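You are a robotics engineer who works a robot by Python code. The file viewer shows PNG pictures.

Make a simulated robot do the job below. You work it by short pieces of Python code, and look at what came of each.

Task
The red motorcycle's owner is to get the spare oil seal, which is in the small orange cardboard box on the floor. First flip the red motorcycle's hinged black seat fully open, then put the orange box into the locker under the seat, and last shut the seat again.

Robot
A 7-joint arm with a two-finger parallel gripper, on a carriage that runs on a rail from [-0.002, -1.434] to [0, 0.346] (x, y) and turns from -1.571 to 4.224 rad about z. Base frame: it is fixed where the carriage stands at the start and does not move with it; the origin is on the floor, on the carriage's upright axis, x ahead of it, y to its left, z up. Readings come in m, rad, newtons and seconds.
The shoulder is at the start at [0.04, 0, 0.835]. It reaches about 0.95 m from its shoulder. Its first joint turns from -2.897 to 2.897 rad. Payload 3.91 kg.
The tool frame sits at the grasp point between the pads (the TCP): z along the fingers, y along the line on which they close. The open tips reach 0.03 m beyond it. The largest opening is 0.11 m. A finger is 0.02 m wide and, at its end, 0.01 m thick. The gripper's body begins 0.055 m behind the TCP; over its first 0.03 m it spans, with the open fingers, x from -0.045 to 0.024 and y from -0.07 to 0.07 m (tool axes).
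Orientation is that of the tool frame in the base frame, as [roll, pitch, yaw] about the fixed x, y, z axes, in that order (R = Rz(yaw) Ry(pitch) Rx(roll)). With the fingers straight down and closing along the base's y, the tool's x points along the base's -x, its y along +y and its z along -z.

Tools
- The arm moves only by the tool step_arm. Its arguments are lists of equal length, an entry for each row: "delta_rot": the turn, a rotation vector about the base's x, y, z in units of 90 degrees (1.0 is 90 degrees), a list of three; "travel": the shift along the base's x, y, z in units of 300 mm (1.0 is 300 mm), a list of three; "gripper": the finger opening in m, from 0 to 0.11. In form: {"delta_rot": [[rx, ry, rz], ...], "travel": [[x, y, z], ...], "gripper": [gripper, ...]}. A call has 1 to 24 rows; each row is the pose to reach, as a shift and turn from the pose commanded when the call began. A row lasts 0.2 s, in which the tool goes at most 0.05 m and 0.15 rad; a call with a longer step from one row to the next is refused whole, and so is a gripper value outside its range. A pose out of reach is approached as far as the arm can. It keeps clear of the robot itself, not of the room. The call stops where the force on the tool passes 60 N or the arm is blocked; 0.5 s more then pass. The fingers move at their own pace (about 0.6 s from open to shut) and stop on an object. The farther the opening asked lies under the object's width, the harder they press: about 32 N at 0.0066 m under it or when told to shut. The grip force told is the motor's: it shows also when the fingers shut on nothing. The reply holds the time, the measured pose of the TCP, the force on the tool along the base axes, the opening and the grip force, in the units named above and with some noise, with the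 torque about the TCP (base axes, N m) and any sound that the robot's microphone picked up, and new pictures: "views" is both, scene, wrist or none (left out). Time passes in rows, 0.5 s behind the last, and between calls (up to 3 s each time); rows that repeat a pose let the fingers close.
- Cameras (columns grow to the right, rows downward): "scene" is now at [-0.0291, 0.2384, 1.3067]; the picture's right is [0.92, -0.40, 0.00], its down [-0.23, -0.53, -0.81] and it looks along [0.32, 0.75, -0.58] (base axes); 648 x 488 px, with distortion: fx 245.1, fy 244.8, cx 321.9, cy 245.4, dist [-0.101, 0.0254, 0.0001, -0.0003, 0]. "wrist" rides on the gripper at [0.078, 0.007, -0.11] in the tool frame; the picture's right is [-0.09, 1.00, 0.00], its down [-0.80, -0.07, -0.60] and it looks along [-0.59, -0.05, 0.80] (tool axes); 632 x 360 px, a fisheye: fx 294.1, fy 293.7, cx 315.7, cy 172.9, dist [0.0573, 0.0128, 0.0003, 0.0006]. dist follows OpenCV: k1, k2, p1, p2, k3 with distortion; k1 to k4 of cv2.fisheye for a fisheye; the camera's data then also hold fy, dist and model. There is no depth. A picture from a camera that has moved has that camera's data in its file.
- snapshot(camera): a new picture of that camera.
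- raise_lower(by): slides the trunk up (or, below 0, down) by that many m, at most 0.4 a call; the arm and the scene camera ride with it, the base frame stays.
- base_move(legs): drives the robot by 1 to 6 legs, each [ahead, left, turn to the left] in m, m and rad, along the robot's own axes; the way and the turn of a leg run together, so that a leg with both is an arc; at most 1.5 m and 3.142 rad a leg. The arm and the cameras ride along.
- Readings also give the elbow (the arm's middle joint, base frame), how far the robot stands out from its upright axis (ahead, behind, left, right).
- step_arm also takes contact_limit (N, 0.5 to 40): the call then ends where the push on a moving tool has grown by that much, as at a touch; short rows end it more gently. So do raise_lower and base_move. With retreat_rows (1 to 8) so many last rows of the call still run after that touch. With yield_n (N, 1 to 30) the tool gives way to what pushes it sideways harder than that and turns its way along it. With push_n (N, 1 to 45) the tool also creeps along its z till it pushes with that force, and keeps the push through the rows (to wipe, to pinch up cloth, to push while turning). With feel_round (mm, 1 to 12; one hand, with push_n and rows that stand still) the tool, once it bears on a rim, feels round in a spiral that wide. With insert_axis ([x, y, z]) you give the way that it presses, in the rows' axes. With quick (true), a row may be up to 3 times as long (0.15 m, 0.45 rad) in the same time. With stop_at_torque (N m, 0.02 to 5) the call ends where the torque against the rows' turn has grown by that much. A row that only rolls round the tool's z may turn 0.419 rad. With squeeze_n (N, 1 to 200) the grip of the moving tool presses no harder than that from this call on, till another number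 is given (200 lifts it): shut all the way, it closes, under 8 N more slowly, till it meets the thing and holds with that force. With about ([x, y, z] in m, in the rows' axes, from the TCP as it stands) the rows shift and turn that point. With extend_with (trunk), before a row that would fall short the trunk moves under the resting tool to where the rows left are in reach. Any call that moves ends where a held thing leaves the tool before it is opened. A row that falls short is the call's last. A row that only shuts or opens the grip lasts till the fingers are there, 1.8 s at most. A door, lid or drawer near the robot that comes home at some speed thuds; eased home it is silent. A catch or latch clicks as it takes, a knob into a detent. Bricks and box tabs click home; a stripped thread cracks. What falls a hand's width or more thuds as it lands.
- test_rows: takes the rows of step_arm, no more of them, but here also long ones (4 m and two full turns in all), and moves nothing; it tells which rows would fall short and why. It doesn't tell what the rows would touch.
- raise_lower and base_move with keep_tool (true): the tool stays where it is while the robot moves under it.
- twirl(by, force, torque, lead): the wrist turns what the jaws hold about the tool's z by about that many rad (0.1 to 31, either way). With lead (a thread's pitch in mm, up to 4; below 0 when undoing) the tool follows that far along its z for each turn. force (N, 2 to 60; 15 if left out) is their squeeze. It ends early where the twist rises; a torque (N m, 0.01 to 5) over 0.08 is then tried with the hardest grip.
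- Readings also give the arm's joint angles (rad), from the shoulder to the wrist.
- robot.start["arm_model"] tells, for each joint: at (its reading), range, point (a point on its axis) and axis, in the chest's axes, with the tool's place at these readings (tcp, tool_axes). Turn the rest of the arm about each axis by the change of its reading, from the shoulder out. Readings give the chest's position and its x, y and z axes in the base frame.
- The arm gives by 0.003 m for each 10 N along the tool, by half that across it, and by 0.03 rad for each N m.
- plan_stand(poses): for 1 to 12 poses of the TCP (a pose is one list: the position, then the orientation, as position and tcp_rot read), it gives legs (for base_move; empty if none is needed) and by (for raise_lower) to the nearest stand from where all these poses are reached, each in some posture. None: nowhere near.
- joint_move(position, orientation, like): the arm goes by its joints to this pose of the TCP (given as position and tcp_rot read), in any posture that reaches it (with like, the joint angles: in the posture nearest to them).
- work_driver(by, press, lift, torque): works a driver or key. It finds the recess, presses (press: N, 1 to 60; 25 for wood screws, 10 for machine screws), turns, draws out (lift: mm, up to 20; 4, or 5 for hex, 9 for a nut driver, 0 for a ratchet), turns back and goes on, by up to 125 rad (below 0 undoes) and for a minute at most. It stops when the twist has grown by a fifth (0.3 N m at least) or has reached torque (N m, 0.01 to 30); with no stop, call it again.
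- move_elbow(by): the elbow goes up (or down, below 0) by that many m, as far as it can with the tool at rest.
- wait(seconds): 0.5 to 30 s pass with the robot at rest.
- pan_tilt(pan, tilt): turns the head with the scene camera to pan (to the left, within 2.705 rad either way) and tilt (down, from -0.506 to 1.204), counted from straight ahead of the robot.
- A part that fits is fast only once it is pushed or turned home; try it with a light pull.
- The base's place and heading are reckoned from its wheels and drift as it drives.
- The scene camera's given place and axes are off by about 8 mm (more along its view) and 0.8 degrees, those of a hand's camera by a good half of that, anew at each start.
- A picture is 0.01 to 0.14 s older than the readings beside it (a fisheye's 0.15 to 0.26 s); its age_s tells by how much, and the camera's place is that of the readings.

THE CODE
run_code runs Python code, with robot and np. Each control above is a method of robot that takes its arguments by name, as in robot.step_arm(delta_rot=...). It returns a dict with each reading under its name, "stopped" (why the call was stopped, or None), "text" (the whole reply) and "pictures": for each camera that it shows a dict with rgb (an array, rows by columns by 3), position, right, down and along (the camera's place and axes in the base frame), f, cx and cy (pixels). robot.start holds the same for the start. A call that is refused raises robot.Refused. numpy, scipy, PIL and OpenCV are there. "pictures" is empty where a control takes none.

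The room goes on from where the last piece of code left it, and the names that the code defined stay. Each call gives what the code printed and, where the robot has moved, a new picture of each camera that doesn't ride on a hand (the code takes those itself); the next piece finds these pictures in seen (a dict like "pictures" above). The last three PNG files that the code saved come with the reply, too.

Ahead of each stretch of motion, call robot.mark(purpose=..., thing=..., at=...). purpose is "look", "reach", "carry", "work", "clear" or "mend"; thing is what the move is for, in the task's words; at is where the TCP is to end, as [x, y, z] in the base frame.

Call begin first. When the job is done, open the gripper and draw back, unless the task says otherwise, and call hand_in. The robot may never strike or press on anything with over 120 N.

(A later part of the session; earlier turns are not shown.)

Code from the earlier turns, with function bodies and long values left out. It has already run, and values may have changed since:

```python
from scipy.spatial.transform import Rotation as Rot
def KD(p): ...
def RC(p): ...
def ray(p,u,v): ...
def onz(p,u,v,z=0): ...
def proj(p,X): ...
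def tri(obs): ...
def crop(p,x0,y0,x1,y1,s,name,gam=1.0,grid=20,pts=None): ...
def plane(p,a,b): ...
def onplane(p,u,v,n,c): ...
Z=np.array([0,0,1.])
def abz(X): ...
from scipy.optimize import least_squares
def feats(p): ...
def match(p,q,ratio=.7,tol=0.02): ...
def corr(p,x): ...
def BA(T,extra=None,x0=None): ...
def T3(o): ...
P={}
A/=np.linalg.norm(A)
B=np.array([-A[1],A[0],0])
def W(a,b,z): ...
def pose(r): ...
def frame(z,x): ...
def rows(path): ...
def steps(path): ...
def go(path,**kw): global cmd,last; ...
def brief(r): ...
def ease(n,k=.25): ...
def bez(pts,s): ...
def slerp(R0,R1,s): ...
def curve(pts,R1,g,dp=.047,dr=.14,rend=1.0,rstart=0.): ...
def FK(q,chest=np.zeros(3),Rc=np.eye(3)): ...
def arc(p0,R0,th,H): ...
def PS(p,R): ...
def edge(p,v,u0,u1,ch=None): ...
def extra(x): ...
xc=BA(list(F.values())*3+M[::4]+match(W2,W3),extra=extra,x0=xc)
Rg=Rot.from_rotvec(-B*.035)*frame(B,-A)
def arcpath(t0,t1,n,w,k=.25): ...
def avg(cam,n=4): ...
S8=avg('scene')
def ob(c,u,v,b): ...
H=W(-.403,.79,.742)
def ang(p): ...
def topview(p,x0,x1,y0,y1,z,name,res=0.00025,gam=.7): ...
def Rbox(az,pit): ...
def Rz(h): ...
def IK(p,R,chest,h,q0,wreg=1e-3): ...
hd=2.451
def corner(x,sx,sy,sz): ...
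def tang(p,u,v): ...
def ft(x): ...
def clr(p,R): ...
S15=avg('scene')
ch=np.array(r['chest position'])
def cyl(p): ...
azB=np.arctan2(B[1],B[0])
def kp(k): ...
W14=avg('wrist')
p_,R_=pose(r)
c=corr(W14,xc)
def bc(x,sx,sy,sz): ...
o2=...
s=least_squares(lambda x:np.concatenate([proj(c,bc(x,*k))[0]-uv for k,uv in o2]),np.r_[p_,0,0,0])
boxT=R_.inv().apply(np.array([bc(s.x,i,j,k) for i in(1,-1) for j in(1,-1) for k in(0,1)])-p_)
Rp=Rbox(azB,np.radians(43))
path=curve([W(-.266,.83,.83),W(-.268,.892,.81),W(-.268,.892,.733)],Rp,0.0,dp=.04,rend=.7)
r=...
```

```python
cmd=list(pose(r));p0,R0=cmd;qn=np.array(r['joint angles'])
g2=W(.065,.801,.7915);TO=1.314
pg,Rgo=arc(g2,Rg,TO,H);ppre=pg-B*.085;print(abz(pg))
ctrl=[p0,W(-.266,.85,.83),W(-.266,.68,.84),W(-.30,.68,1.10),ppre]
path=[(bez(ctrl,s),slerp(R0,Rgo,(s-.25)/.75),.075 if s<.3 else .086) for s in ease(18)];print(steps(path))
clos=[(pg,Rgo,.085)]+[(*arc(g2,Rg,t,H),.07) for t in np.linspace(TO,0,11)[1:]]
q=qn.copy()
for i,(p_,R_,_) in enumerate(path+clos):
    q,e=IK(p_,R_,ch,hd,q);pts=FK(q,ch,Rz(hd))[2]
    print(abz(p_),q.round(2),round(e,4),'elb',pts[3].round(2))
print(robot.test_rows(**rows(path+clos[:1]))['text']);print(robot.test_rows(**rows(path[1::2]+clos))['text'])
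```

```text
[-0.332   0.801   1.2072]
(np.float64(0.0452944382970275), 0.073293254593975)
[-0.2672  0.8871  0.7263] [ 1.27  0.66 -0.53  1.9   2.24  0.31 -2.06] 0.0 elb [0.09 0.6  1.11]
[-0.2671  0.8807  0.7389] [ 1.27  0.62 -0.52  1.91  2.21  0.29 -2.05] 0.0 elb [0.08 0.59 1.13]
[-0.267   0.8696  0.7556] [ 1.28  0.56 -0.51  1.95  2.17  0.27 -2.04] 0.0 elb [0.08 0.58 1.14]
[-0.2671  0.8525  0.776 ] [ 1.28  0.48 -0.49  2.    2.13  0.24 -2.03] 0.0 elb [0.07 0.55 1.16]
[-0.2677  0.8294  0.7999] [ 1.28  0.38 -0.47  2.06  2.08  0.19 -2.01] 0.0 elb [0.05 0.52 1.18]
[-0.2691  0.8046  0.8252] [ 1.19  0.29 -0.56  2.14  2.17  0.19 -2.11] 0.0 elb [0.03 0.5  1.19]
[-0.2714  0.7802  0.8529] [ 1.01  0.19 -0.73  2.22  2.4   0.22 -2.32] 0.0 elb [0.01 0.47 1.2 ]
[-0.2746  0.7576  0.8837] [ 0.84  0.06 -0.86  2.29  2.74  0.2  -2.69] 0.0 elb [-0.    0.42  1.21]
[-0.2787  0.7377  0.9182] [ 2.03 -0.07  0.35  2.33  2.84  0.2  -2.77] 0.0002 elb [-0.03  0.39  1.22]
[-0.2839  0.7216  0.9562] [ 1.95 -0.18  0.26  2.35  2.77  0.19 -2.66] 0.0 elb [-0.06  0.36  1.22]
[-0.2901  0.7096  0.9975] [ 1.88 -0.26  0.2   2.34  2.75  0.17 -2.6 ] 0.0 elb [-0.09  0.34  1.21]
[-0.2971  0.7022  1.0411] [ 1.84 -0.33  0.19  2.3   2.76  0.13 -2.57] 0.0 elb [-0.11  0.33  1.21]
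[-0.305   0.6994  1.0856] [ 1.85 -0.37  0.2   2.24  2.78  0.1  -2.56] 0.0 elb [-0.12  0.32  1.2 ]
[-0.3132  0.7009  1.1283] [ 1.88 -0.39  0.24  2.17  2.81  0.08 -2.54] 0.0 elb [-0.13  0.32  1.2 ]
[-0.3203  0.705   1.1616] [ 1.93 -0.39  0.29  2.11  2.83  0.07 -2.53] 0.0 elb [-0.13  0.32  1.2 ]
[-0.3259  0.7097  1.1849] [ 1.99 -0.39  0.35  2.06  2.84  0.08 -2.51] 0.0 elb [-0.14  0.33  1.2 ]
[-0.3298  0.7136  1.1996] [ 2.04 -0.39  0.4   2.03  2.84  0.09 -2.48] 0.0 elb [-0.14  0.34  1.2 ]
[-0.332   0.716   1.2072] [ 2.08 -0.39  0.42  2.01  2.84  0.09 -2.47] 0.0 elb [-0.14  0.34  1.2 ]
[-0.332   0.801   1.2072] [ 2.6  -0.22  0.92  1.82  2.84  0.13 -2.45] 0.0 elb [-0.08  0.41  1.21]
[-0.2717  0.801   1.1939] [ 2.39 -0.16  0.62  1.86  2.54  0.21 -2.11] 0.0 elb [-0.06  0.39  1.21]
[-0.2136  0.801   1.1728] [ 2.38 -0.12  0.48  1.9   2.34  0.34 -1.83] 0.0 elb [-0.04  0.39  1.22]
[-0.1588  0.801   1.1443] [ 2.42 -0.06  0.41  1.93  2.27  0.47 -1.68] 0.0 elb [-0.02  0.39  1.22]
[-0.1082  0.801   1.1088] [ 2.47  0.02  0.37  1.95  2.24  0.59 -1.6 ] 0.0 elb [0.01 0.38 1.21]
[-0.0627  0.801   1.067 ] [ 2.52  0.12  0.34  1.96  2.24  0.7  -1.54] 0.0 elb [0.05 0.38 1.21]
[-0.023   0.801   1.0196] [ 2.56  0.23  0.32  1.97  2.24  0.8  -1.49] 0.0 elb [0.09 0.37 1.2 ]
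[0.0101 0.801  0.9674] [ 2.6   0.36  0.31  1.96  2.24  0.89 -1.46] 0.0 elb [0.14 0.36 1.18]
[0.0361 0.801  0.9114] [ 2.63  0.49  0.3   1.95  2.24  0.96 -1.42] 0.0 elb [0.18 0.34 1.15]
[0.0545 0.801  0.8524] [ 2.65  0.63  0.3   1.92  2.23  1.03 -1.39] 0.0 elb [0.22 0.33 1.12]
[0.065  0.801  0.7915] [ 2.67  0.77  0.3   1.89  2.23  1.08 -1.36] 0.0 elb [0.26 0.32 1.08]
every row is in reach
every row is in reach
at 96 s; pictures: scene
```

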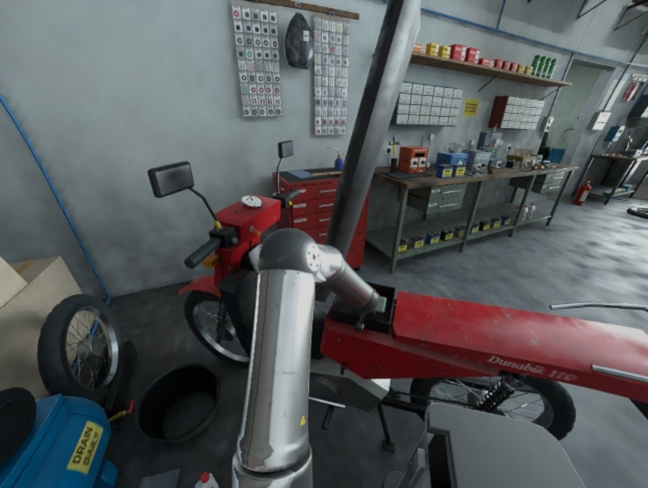

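```python
g2=W(.18,.802,.795)
pg,Rgo=arc(g2,Rg,TO,H);ppre=pg-B*.08;print(abz(pg))
ctrl=[p0,W(-.266,.865,.85),W(-.262,.70,.88),W(-.29,.69,1.17),ppre]
Rmid=Rbox(azB,np.radians(62))
def Rs(s): return slerp(slerp(R0,Rmid,s),slerp(Rmid,Rgo,s),s)
path=[(bez(ctrl,s),Rs(s),.075 if s<.3 else .086) for s in ease(20)];print(steps(path))
clos=[(pg,Rgo,.085)]+[(*arc(g2,Rg,t,H),.07) for t in np.linspace(TO,0,11)[1:]]
q=qn.copy();Q=[]
for i,(p_,R_,_) in enumerate(path+clos):
    q,e=IK(p_,R_,ch,hd,q);Q.append(np.r_[abz(p_),q,e])
print(np.array(Q).round(2))
t1=robot.test_rows(**rows(path+clos[:1]))['text'];t2=robot.test_rows(**rows(path[1::2]+clos))['text'];print(t1,t2)
if t1.startswith('every') and t2.startswith('every') and steps(path)[0]<.05:
    robot.mark(purpose='clear',thing='orange box',at=path[4][0].tolist())
    r=go([(p0,R0,.075)]);brief(r)
    robot.mark(purpose='reach',thing='black seat',at=pg.tolist())
    r=go(path,squeeze_n=200);brief(r)
    W16=avg('wrist');S16=avg('scene')
    c=corr(W16,xc)
    ed=[arc(W(a,b,z+sl*(a-.18)),Rg,TO,H)[0] for a in (.12,.18,.24) for b,z,sl in[(.817,.765,.039),(.777,.788,.037),(.777,.8035,.02),(.807,.824,.018)]]
    crop(W16,160,0,470,220,4,'a.png',0.6,grid=20,pts=proj(c,ed));crop(S16,300,260,420,350,8,'b.png',0.5,grid=10)
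```

```text
[-0.3062  0.802   1.3193]
(np.float64(0.04897053893630882), 0.10250409345322917)
[[-0.27  0.89  0.73  1.29  0.66 -0.5   1.89  2.21  0.29 -2.04  0.  ]
 [-0.27  0.88  0.74  1.34  0.61 -0.44  1.89  2.11  0.24 -1.98  0.  ]
 [-0.27  0.88  0.76  1.42  0.54 -0.32  1.89  1.94  0.16 -1.87  0.  ]
 [-0.27  0.87  0.78  1.38  0.49 -0.38  1.91  1.58  0.17 -1.5   0.  ]
 [-0.27  0.85  0.8   1.25  0.44 -0.54  1.94  1.34  0.23 -1.24  0.  ]
 [-0.27  0.83  0.83  1.13  0.37 -0.67  1.98  1.17  0.27 -1.07  0.  ]
 [-0.27  0.81  0.86  0.99  0.29 -0.8   2.01  1.01  0.28 -0.92  0.  ]
 [-0.27  0.79  0.89  0.81  0.2  -0.97  2.05  0.82  0.29 -0.74  0.  ]
 [-0.27  0.77  0.92  0.53  0.06 -1.2   2.07  0.42  0.27 -0.37  0.  ]
 [-0.27  0.75  0.96  0.82 -0.1  -0.82  2.07 -0.15  0.3   0.16  0.  ]
 [-0.28  0.74  1.    0.94 -0.19 -0.65  2.06 -0.32  0.35  0.33  0.  ]
 [-0.28  0.72  1.05  1.01 -0.27 -0.54  2.03 -0.4   0.4   0.41  0.  ]
 [-0.28  0.72  1.09  1.06 -0.32 -0.46  1.98 -0.44  0.43  0.48  0.  ]
 [-0.29  0.71  1.14  1.09 -0.35 -0.39  1.92 -0.48  0.44  0.53  0.  ]
 [-0.29  0.71  1.19  1.13 -0.35 -0.34  1.85 -0.51  0.44  0.58  0.  ]
 [-0.3   0.71  1.24  1.17 -0.35 -0.29  1.78 -0.54  0.41  0.63  0.  ]
 [-0.3   0.71  1.27  1.22 -0.33 -0.24  1.73 -0.58  0.36  0.69  0.  ]
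 [-0.3   0.72  1.29  1.28 -0.31 -0.2   1.69 -0.62  0.32  0.75  0.  ]
 [-0.31  0.72  1.31  1.33 -0.3  -0.16  1.67 -0.65  0.28  0.81  0.  ]
 [-0.31  0.72  1.32  1.38 -0.29 -0.13  1.66 -0.68  0.25  0.85  0.  ]
 [-0.31  0.8   1.32  1.32 -0.08 -0.23  1.47 -0.5   0.21  0.7   0.  ]
 [-0.23  0.8   1.3   0.71 -0.16 -0.92  1.53 -0.22  0.14  0.44  0.  ]
 [-0.16  0.8   1.27  0.43 -0.31 -1.21  1.57 -0.21  0.1   0.41  0.  ]
 [-0.09  0.8   1.24  0.33 -0.46 -1.33  1.61 -0.22  0.07  0.39  0.  ]
 [-0.03  0.8   1.19  0.27 -0.63 -1.4   1.63 -0.24  0.05  0.36  0.  ]
 [ 0.03  0.8   1.14  0.24 -0.8  -1.45  1.65 -0.26  0.04  0.34  0.  ]
 [ 0.07  0.8   1.08  0.22 -0.98 -1.48  1.65 -0.28  0.04  0.31  0.  ]
 [ 0.11  0.8   1.01  0.21 -1.16 -1.51  1.64 -0.3   0.04  0.29  0.  ]
 [ 0.15  0.8   0.94  0.2  -1.34 -1.52  1.62 -0.32  0.06  0.26  0.  ]
 [ 0.17  0.8   0.87  0.19 -1.45 -1.61  1.59  0.54  0.1  -0.58  0.  ]
 [ 0.18  0.8   0.8   0.16 -1.45 -1.81  1.55  1.21  0.26 -1.12  0.  ]]
every row is in reach every row is in reach
stopped: None t 97.0 pos [0.4311 0.8233 0.7188] abz [-0.2673  0.8901  0.7188] F [-0.3, -0.3, 0.5] Fabz [-0.0048 -0.4242  0.5   ] M [0.0, 0.01, 0.03] grip 0.0752 0.1 q [1.269, 0.688, -0.534, 1.88, 2.257, 0.328, -2.068] elbow [0.0878, 0.607, 1.1089] err [0. 0. 0.] [0.0009 0.001  0.0015]
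stopped: None t 102.0 pos [0.2851 0.7325 1.32  ] abz [-0.3082  0.7231  1.32  ] F [-0.8, 0.5, -0.4] Fabz [-0.9216 -0.2017 -0.4   ] M [0.03, -0.02, 0.01] grip 0.086 0.0 q [1.531, -0.281, -0.017, 1.648, -0.466, 0.232, 0.674] elbow [-0.0718, 0.3135, 1.2137] err [-0.0007  0.0022  0.0007] [-0.0032  0.0044 -0.0021]
at 102 s; pictures: scene, a.png, b.png
```

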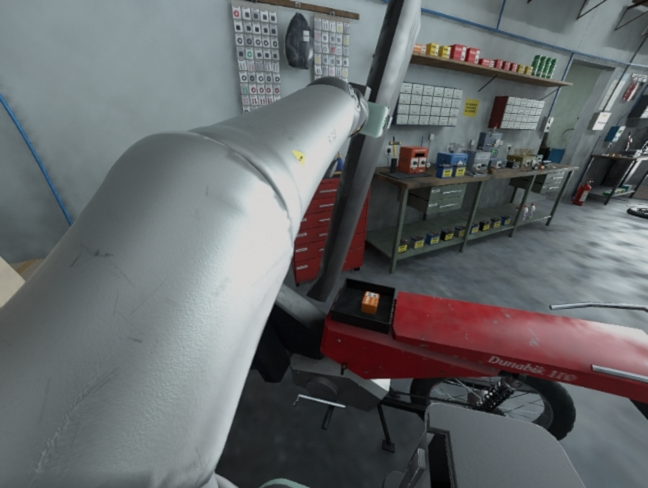

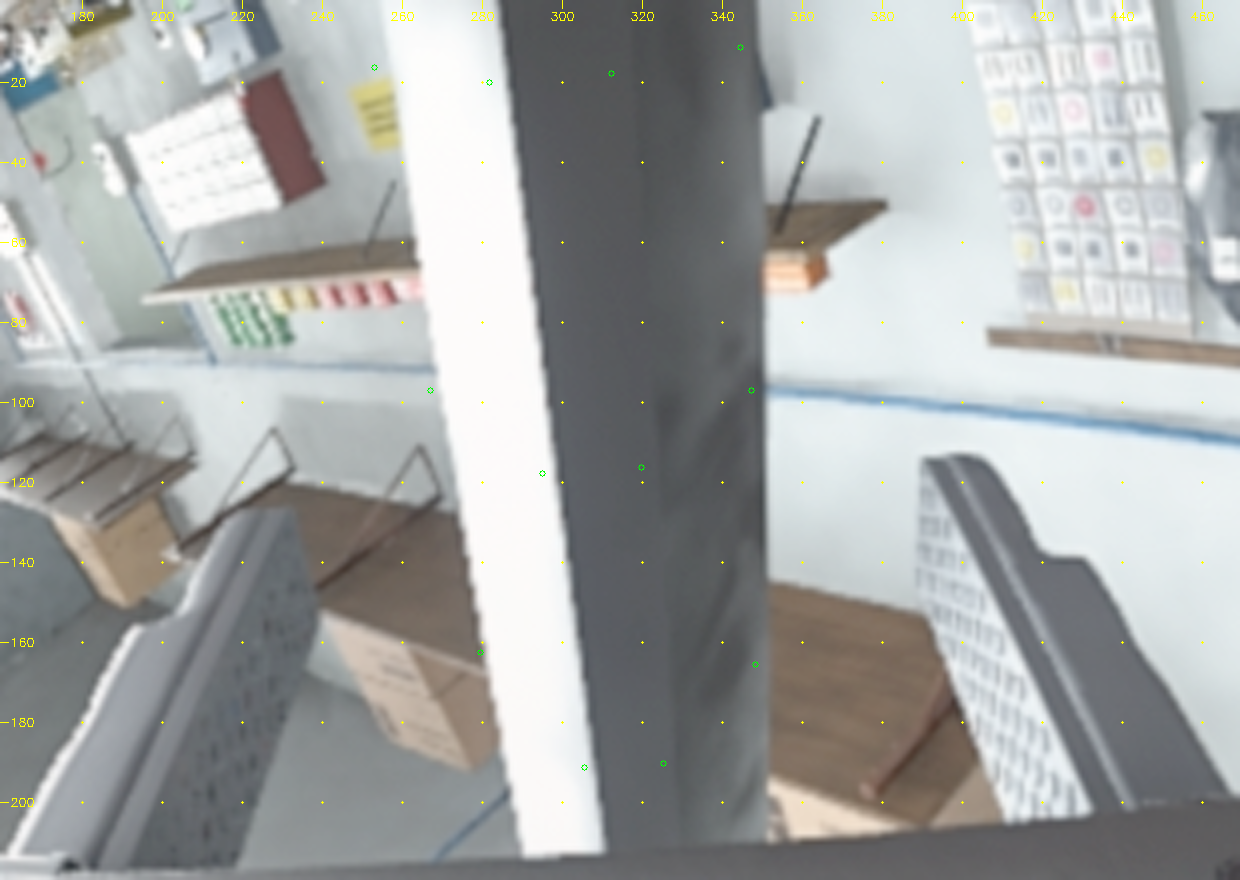

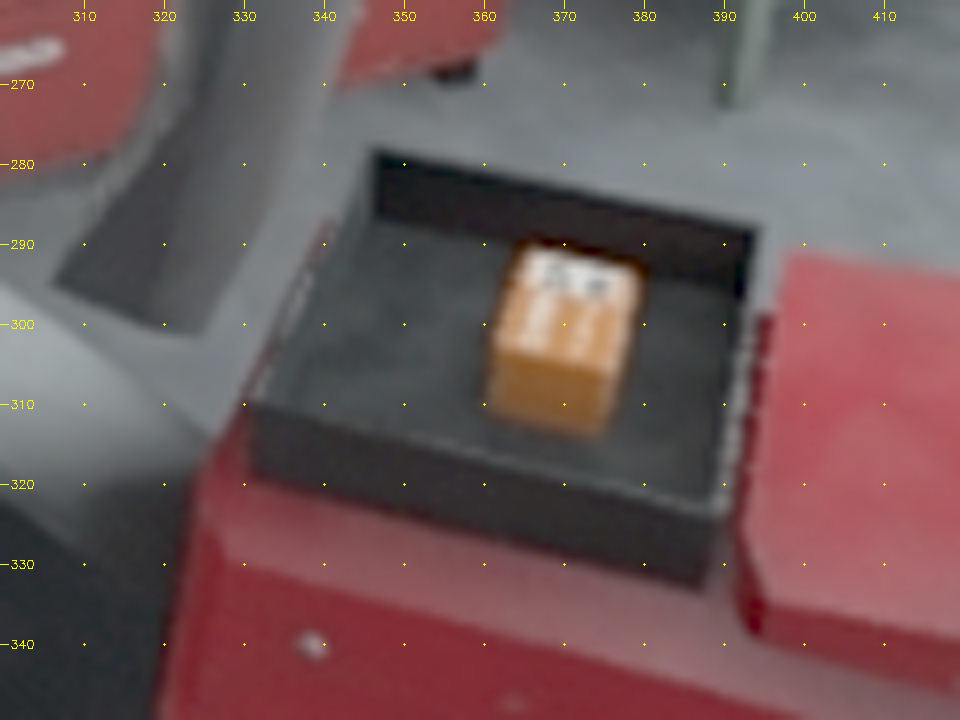

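```python
cmd=list(pose(r));qn=np.array(r['joint angles']);TO=1.317
for tilt in (0,.15,.25):
    Rg2=Rg*Rot.from_rotvec([0,tilt,0])
    pg,Rgo=arc(g2,Rg2,TO,H)
    ins=curve([pg],Rgo,.086,dp=.025)
    clos=[(*arc(g2,Rg2,t,H),.07) for t in np.linspace(TO,0,19)[1:]]
    q=qn.copy();Q=[]
    for p_,R_,_ in ins+clos:
        q,e=IK(p_,R_,ch,hd,q);Q.append(np.r_[q,FK(q,ch,Rz(hd))[2][3]])
    print(tilt,len(ins));print(np.array(Q)[::2].round(2));print(robot.test_rows(**rows(ins+clos))['text'])
```

```text
0 5
[[ 1.54 -0.26 -0.01  1.63 -0.47  0.23  0.68 -0.07  0.32  1.21]
 [ 1.53 -0.16 -0.03  1.54 -0.46  0.21  0.67 -0.04  0.35  1.22]
 [ 1.52 -0.08 -0.05  1.47 -0.43  0.2   0.63 -0.02  0.38  1.22]
 [ 0.87 -0.14 -0.82  1.53  0.2   0.14  0.07 -0.    0.35  1.21]
 [ 0.44 -0.3  -1.25  1.58  0.24  0.1  -0.02  0.05  0.29  1.2 ]
 [ 0.32 -0.49 -1.38  1.62  0.23  0.06 -0.05  0.09  0.24  1.17]
 [ 0.26 -0.69 -1.44  1.64  0.2   0.04 -0.08  0.14  0.2   1.13]
 [ 0.23 -0.88 -1.48  1.65  0.18  0.03 -0.11  0.18  0.16  1.08]
 [ 0.21 -1.08 -1.52  1.65  0.16  0.04 -0.14  0.21  0.13  1.02]
 [ 0.2  -1.27 -1.54  1.63  0.14  0.05 -0.17  0.23  0.11  0.95]
 [ 0.19 -1.45 -1.59  1.6   0.34  0.09 -0.4   0.24  0.1   0.88]
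 [ 0.16 -1.45 -1.81  1.55  1.21  0.26 -1.12  0.25  0.11  0.87]]
every row is in reach
0.15 5
[[ 1.5  -0.25 -0.04  1.61 -0.45  0.26  0.65 -0.06  0.32  1.21]
 [ 1.38 -0.14 -0.17  1.47 -0.27  0.34  0.46 -0.03  0.35  1.22]
 [ 1.36 -0.05 -0.22  1.35 -0.1   0.42  0.31 -0.01  0.38  1.22]
 [ 1.35 -0.06 -0.46  1.42  0.52  0.41 -0.17 -0.01  0.37  1.22]
 [ 1.42 -0.02 -0.62  1.47  1.08  0.52 -0.58  0.    0.38  1.22]
 [ 1.57  0.08 -0.71  1.51  1.45  0.72 -0.77  0.03  0.4   1.21]
 [ 1.74  0.22 -0.74  1.53  1.68  0.93 -0.84  0.07  0.42  1.2 ]
 [ 1.9   0.37 -0.72  1.54  1.84  1.11 -0.85  0.12  0.44  1.18]
 [ 2.04  0.52 -0.68  1.54  1.97  1.25 -0.84  0.18  0.44  1.15]
 [ 2.15  0.68 -0.61  1.52  2.06  1.35 -0.82  0.23  0.43  1.11]
 [ 2.23  0.84 -0.55  1.48  2.13  1.43 -0.8   0.27  0.42  1.06]
 [ 2.3   1.   -0.48  1.44  2.19  1.48 -0.77  0.31  0.4   1.01]]
every row is in reach
0.25 5
[[ 1.48 -0.25 -0.06  1.6  -0.43  0.28  0.63 -0.06  0.32  1.21]
 [ 1.34 -0.13 -0.21  1.42 -0.18  0.44  0.37 -0.03  0.36  1.22]
 [ 1.35 -0.02 -0.25  1.25  0.01  0.58  0.22 -0.01  0.39  1.22]
 [ 1.44 -0.02 -0.41  1.33  0.52  0.57 -0.14 -0.    0.38  1.22]
 [ 1.56  0.02 -0.52  1.38  0.98  0.67 -0.46  0.01  0.39  1.21]
 [ 1.72  0.11 -0.59  1.43  1.32  0.84 -0.65  0.04  0.41  1.21]
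 [ 1.88  0.24 -0.61  1.45  1.55  1.01 -0.73  0.08  0.42  1.2 ]
 [ 2.02  0.38 -0.6   1.46  1.72  1.16 -0.77  0.13  0.42  1.18]
 [ 2.15  0.53 -0.56  1.46  1.84  1.29 -0.78  0.19  0.42  1.15]
 [ 2.25  0.69 -0.5   1.44  1.93  1.38 -0.78  0.24  0.41  1.11]
 [ 2.33  0.85 -0.44  1.4   2.    1.45 -0.76  0.28  0.39  1.06]
 [ 2.38  1.02 -0.38  1.35  2.05  1.5  -0.74  0.31  0.38  1.01]]
every row is in reach
at 102 s; pictures: scene
```

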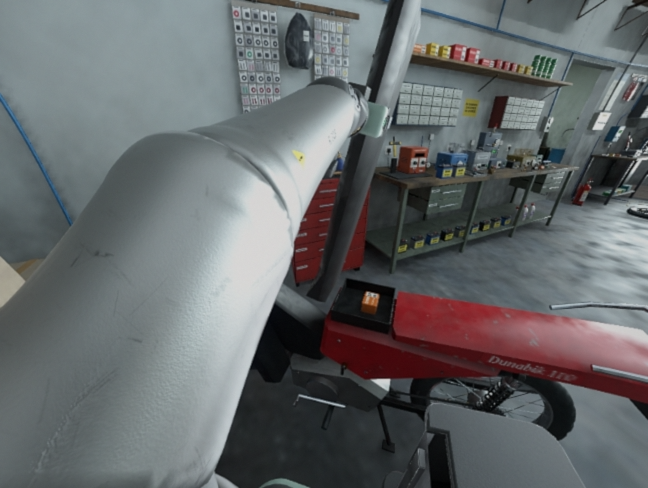

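```python
Rg2=Rg*Rot.from_rotvec([0,.2,0]);g2=W(.18,.801,.795)
pg,Rgo=arc(g2,Rg2,TO,H)
robot.mark(purpose='reach',thing='black seat',at=pg.tolist())
r=go(curve([pg],Rgo,.086,dp=.022));brief(r)
if not r['stopped'] and np.linalg.norm(r['ft_force'])<4:
    cmd=list(pose(r))
    robot.mark(purpose='work',thing='black seat',at=g2.tolist())
    path=[(*arc(g2,Rg2,TO+(.06-TO)*s,H),.063) for s in ease(24,.25)];print(steps(path))
    r=go(path,views='wrist');brief(r);print(r['text'].split('\n')[-3:])
    W17=r['pictures']['wrist'];crop(W17,0,0,632,360,2,'a.png',0.6,grid=40)
```

```text
stopped: None t 103.5 pos [0.3399 0.7863 1.3183] abz [-0.3066  0.7999  1.3183] F [0.3, 0.1, 1.0] Fabz [0.1446 0.2812 1.    ] M [-0.02, -0.03, -0.04] grip 0.086 0.0 q [1.253, -0.042, -0.335, 1.318, -0.044, 0.483, 0.253] elbow [-0.0112, 0.3841, 1.2166] err [ 0.0001 -0.0017 -0.0013] [ 0.0049 -0.0017  0.0035]
(np.float64(0.038926845654971336), 0.06650793650793708)
stopped: None t 108.7 pos [0.6851 0.4495 0.8297] abz [0.1757 0.8003 0.8297] F [1.5, -1.3, -2.6] Fabz [ 1.9814  0.119  -2.6   ] M [0.01, -0.02, -0.01] grip 0.0635 0.9 q [2.19, 1.014, -0.689, 1.407, 2.248, 1.581, -0.688] elbow [0.3009, 0.4358, 1.0104] err [-0.0005 -0.0004 -0.0002] [-0.0008  0.003   0.0034]
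['chest axes: [[-0.7707, 0.6372, 0.0002], [-0.6372, -0.7707, 0.0001], [0.0002, 0.0, 1.0]]', 'head pan, tilt: [-1.299, 0.499]', 'stops so far: 1, the hardest at 76 N']
at 109 s; pictures: scene, a.png
```

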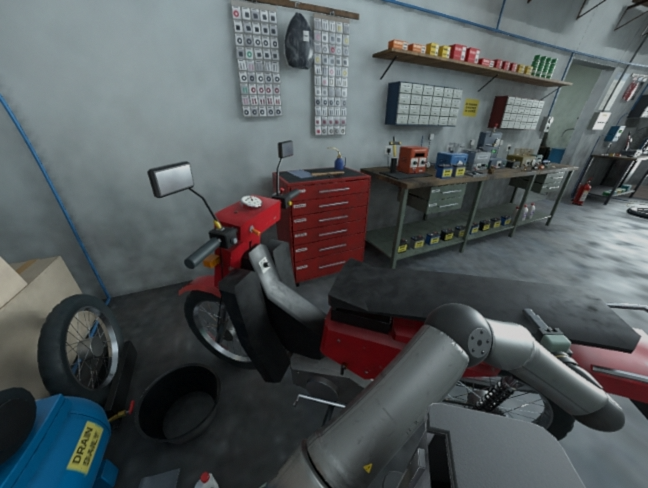

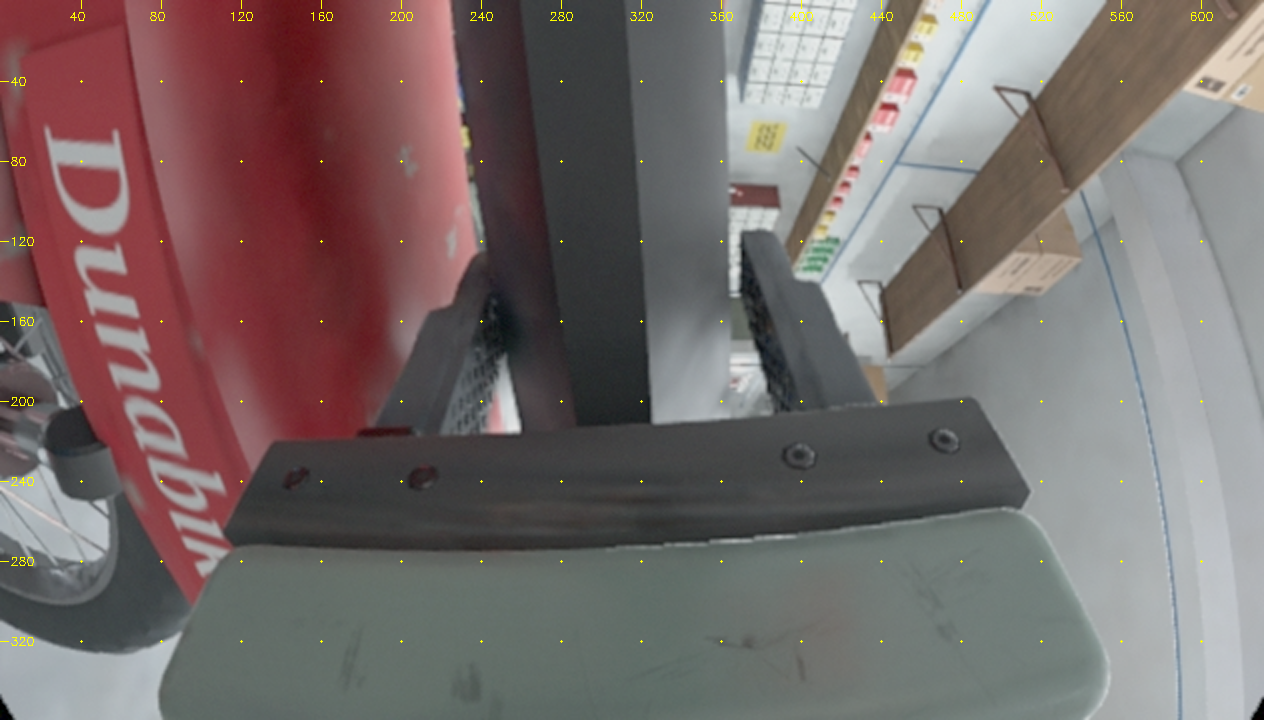

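```python
cmd=list(pose(r))
path=[(*arc(g2,Rg2,t,H),.063) for t in np.arange(.052,-.029,-.008)]
r=go(path,contact_limit=12,views='wrist');brief(r);print(r['text'].split('\n')[-3:])
W18=avg('wrist');c=corr(W18,xc)
ed=[W(a,b,z+sl*(a-.18)) for a in (.12,.18,.22) for b,z,sl in[(.817,.765,.039),(.777,.788,.037),(.777,.8035,.02),(.807,.824,.018)]]
crop(W18,160,0,470,220,4,'a.png',0.6,grid=20,pts=proj(c,ed))
```

```text
stopped: stopped in row 11: the force on the tool changed by as much as was asked; the commanded pose now lies on the row's line, as far along as the tool got t 111.4 pos [0.691  0.4479 0.7931] abz [0.181  0.8033 0.7931] F [-0.1, 0.1, 1.8] Fabz [-0.1414  0.0016  1.8   ] M [-0.03, -0.02, 0.0] grip 0.0634 1.1 q [2.206, 1.089, -0.672, 1.381, 2.3, 1.607, -0.654] elbow [0.3158, 0.4327, 0.9842] err [0. 0. 0.] [0. 0. 0.]
['heard: click', 'stops so far: 1, the hardest at 76 N', "stopped in row 11: the force on the tool changed by as much as was asked; the commanded pose now lies on the row's line, as far along as the tool got"]
at 111 s; pictures: scene, a.png
```

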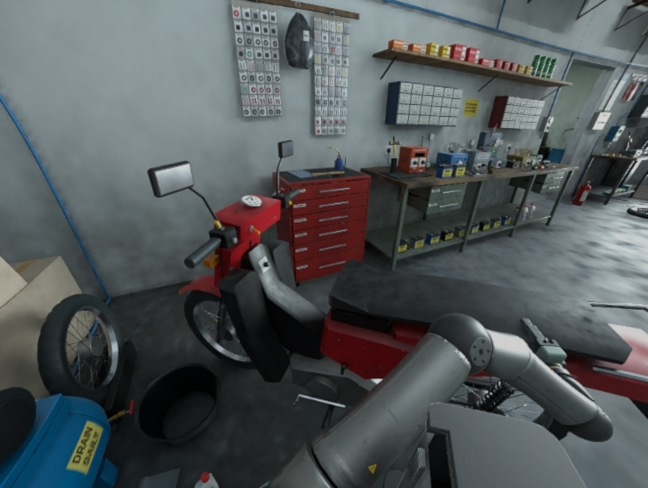

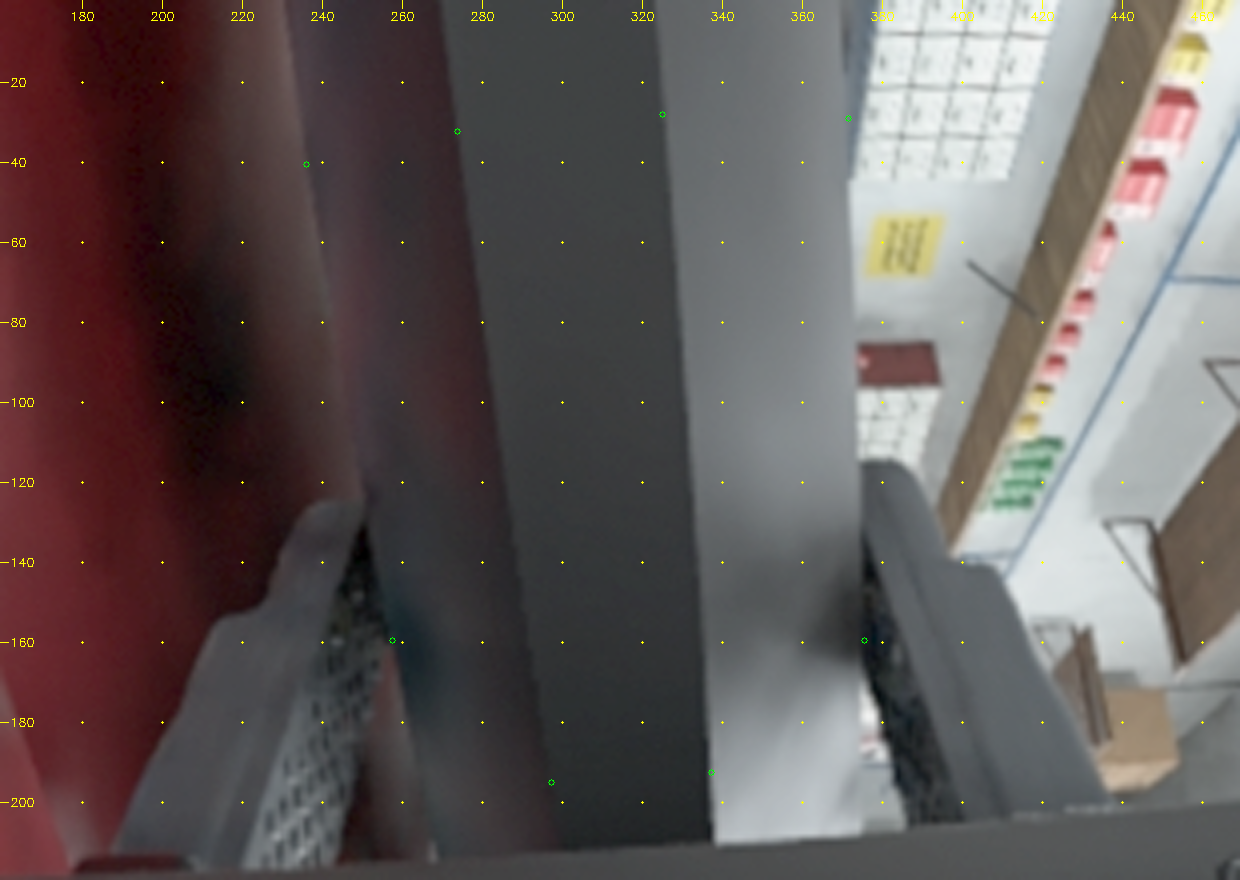

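```python
cmd=list(pose(r));p0,R0=cmd
p1=p0+Z*.004;end=p1-B*.15+Z*.005
robot.mark(purpose='clear',thing='black seat',at=end.tolist())
path=[(p0+Z*.0025,R0,.074),(p1,R0,.074)]+[(p1+(end-p1)*s,R0,.074 if s<.6 else .11) for s in ease(7)]
r=go(path);brief(r);print(r['text'].split('\n')[-3:])
S17=avg('scene');c=corr(S17,xc)
crop(S17,300,230,648,420,4,'a.png',0.55,grid=0,pts=proj(c,[P[k] for k in('fr_far','fr_near_top','kink','rear_top','rear_low','screw2','body_fn','tank_fn','railend')]))
```

```text
stopped: None t 113.7 pos [0.5853 0.3405 0.8005] abz [0.1805 0.6526 0.8005] F [-0.5, 0.1, 0.6] Fabz [-0.4274 -0.278   0.6   ] M [-0.03, 0.01, 0.02] grip 0.11 0.1 q [2.192, 1.082, -0.944, 1.709, 2.299, 2.007, -0.71] elbow [0.3088, 0.4271, 0.9957] err [-0.0008 -0.0001 -0.0016] [-0.0014  0.0033 -0.0051]
['chest axes: [[-0.7708, 0.637, 0.0], [-0.637, -0.7708, 0.0], [0.0, 0.0, 1.0]]', 'head pan, tilt: [-1.299, 0.499]', 'stops so far: 1, the hardest at 76 N']
at 114 s; pictures: scene, a.png
```

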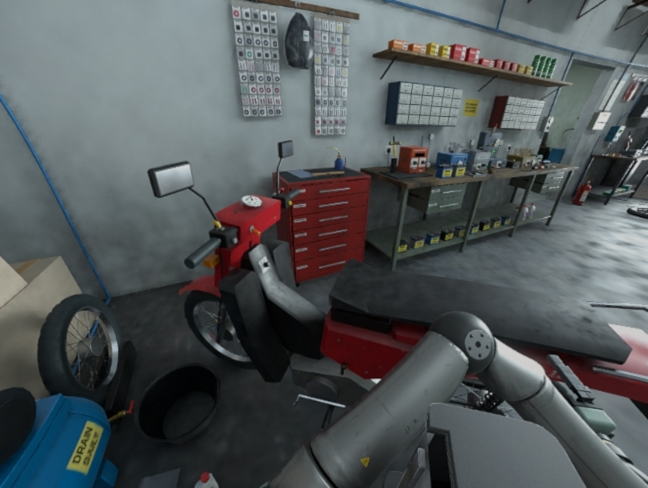

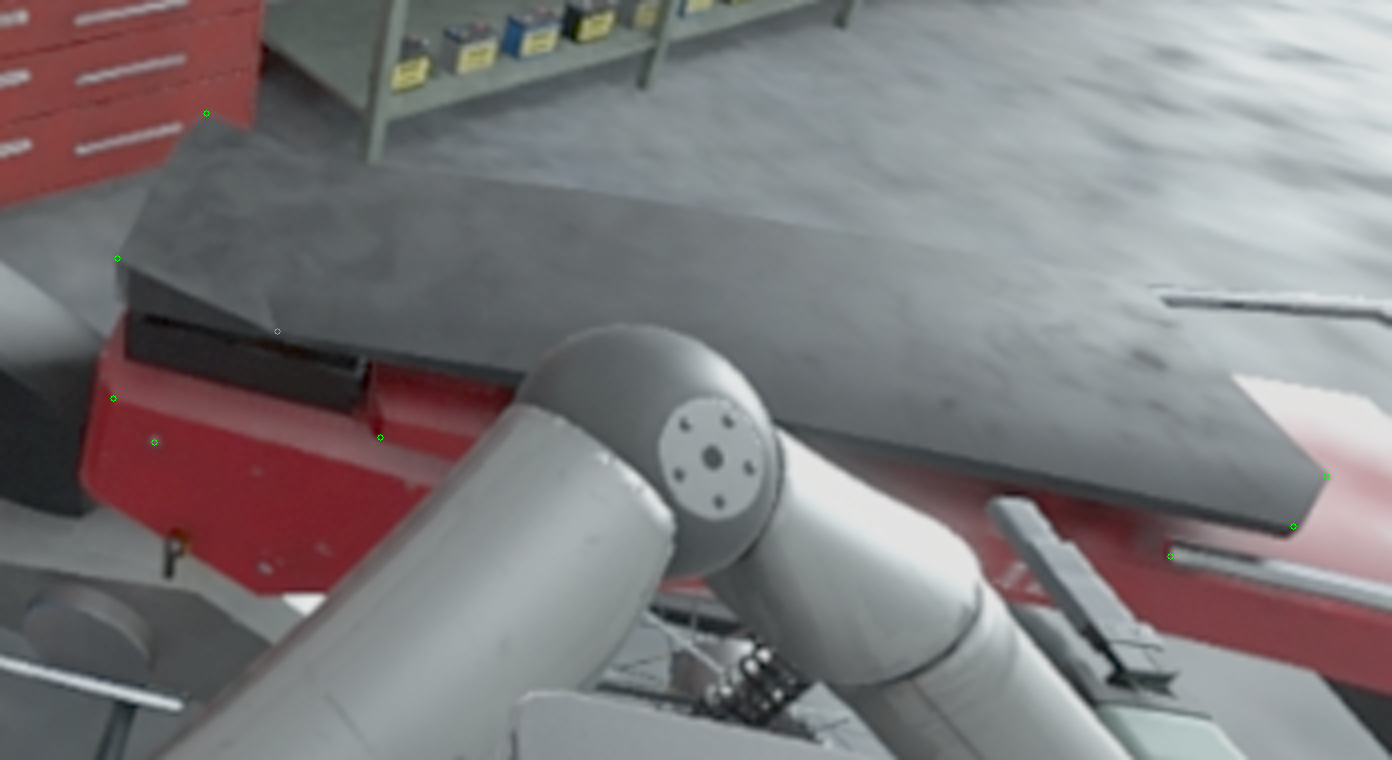

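Request:
hand_in()

```text
Handed in.
```

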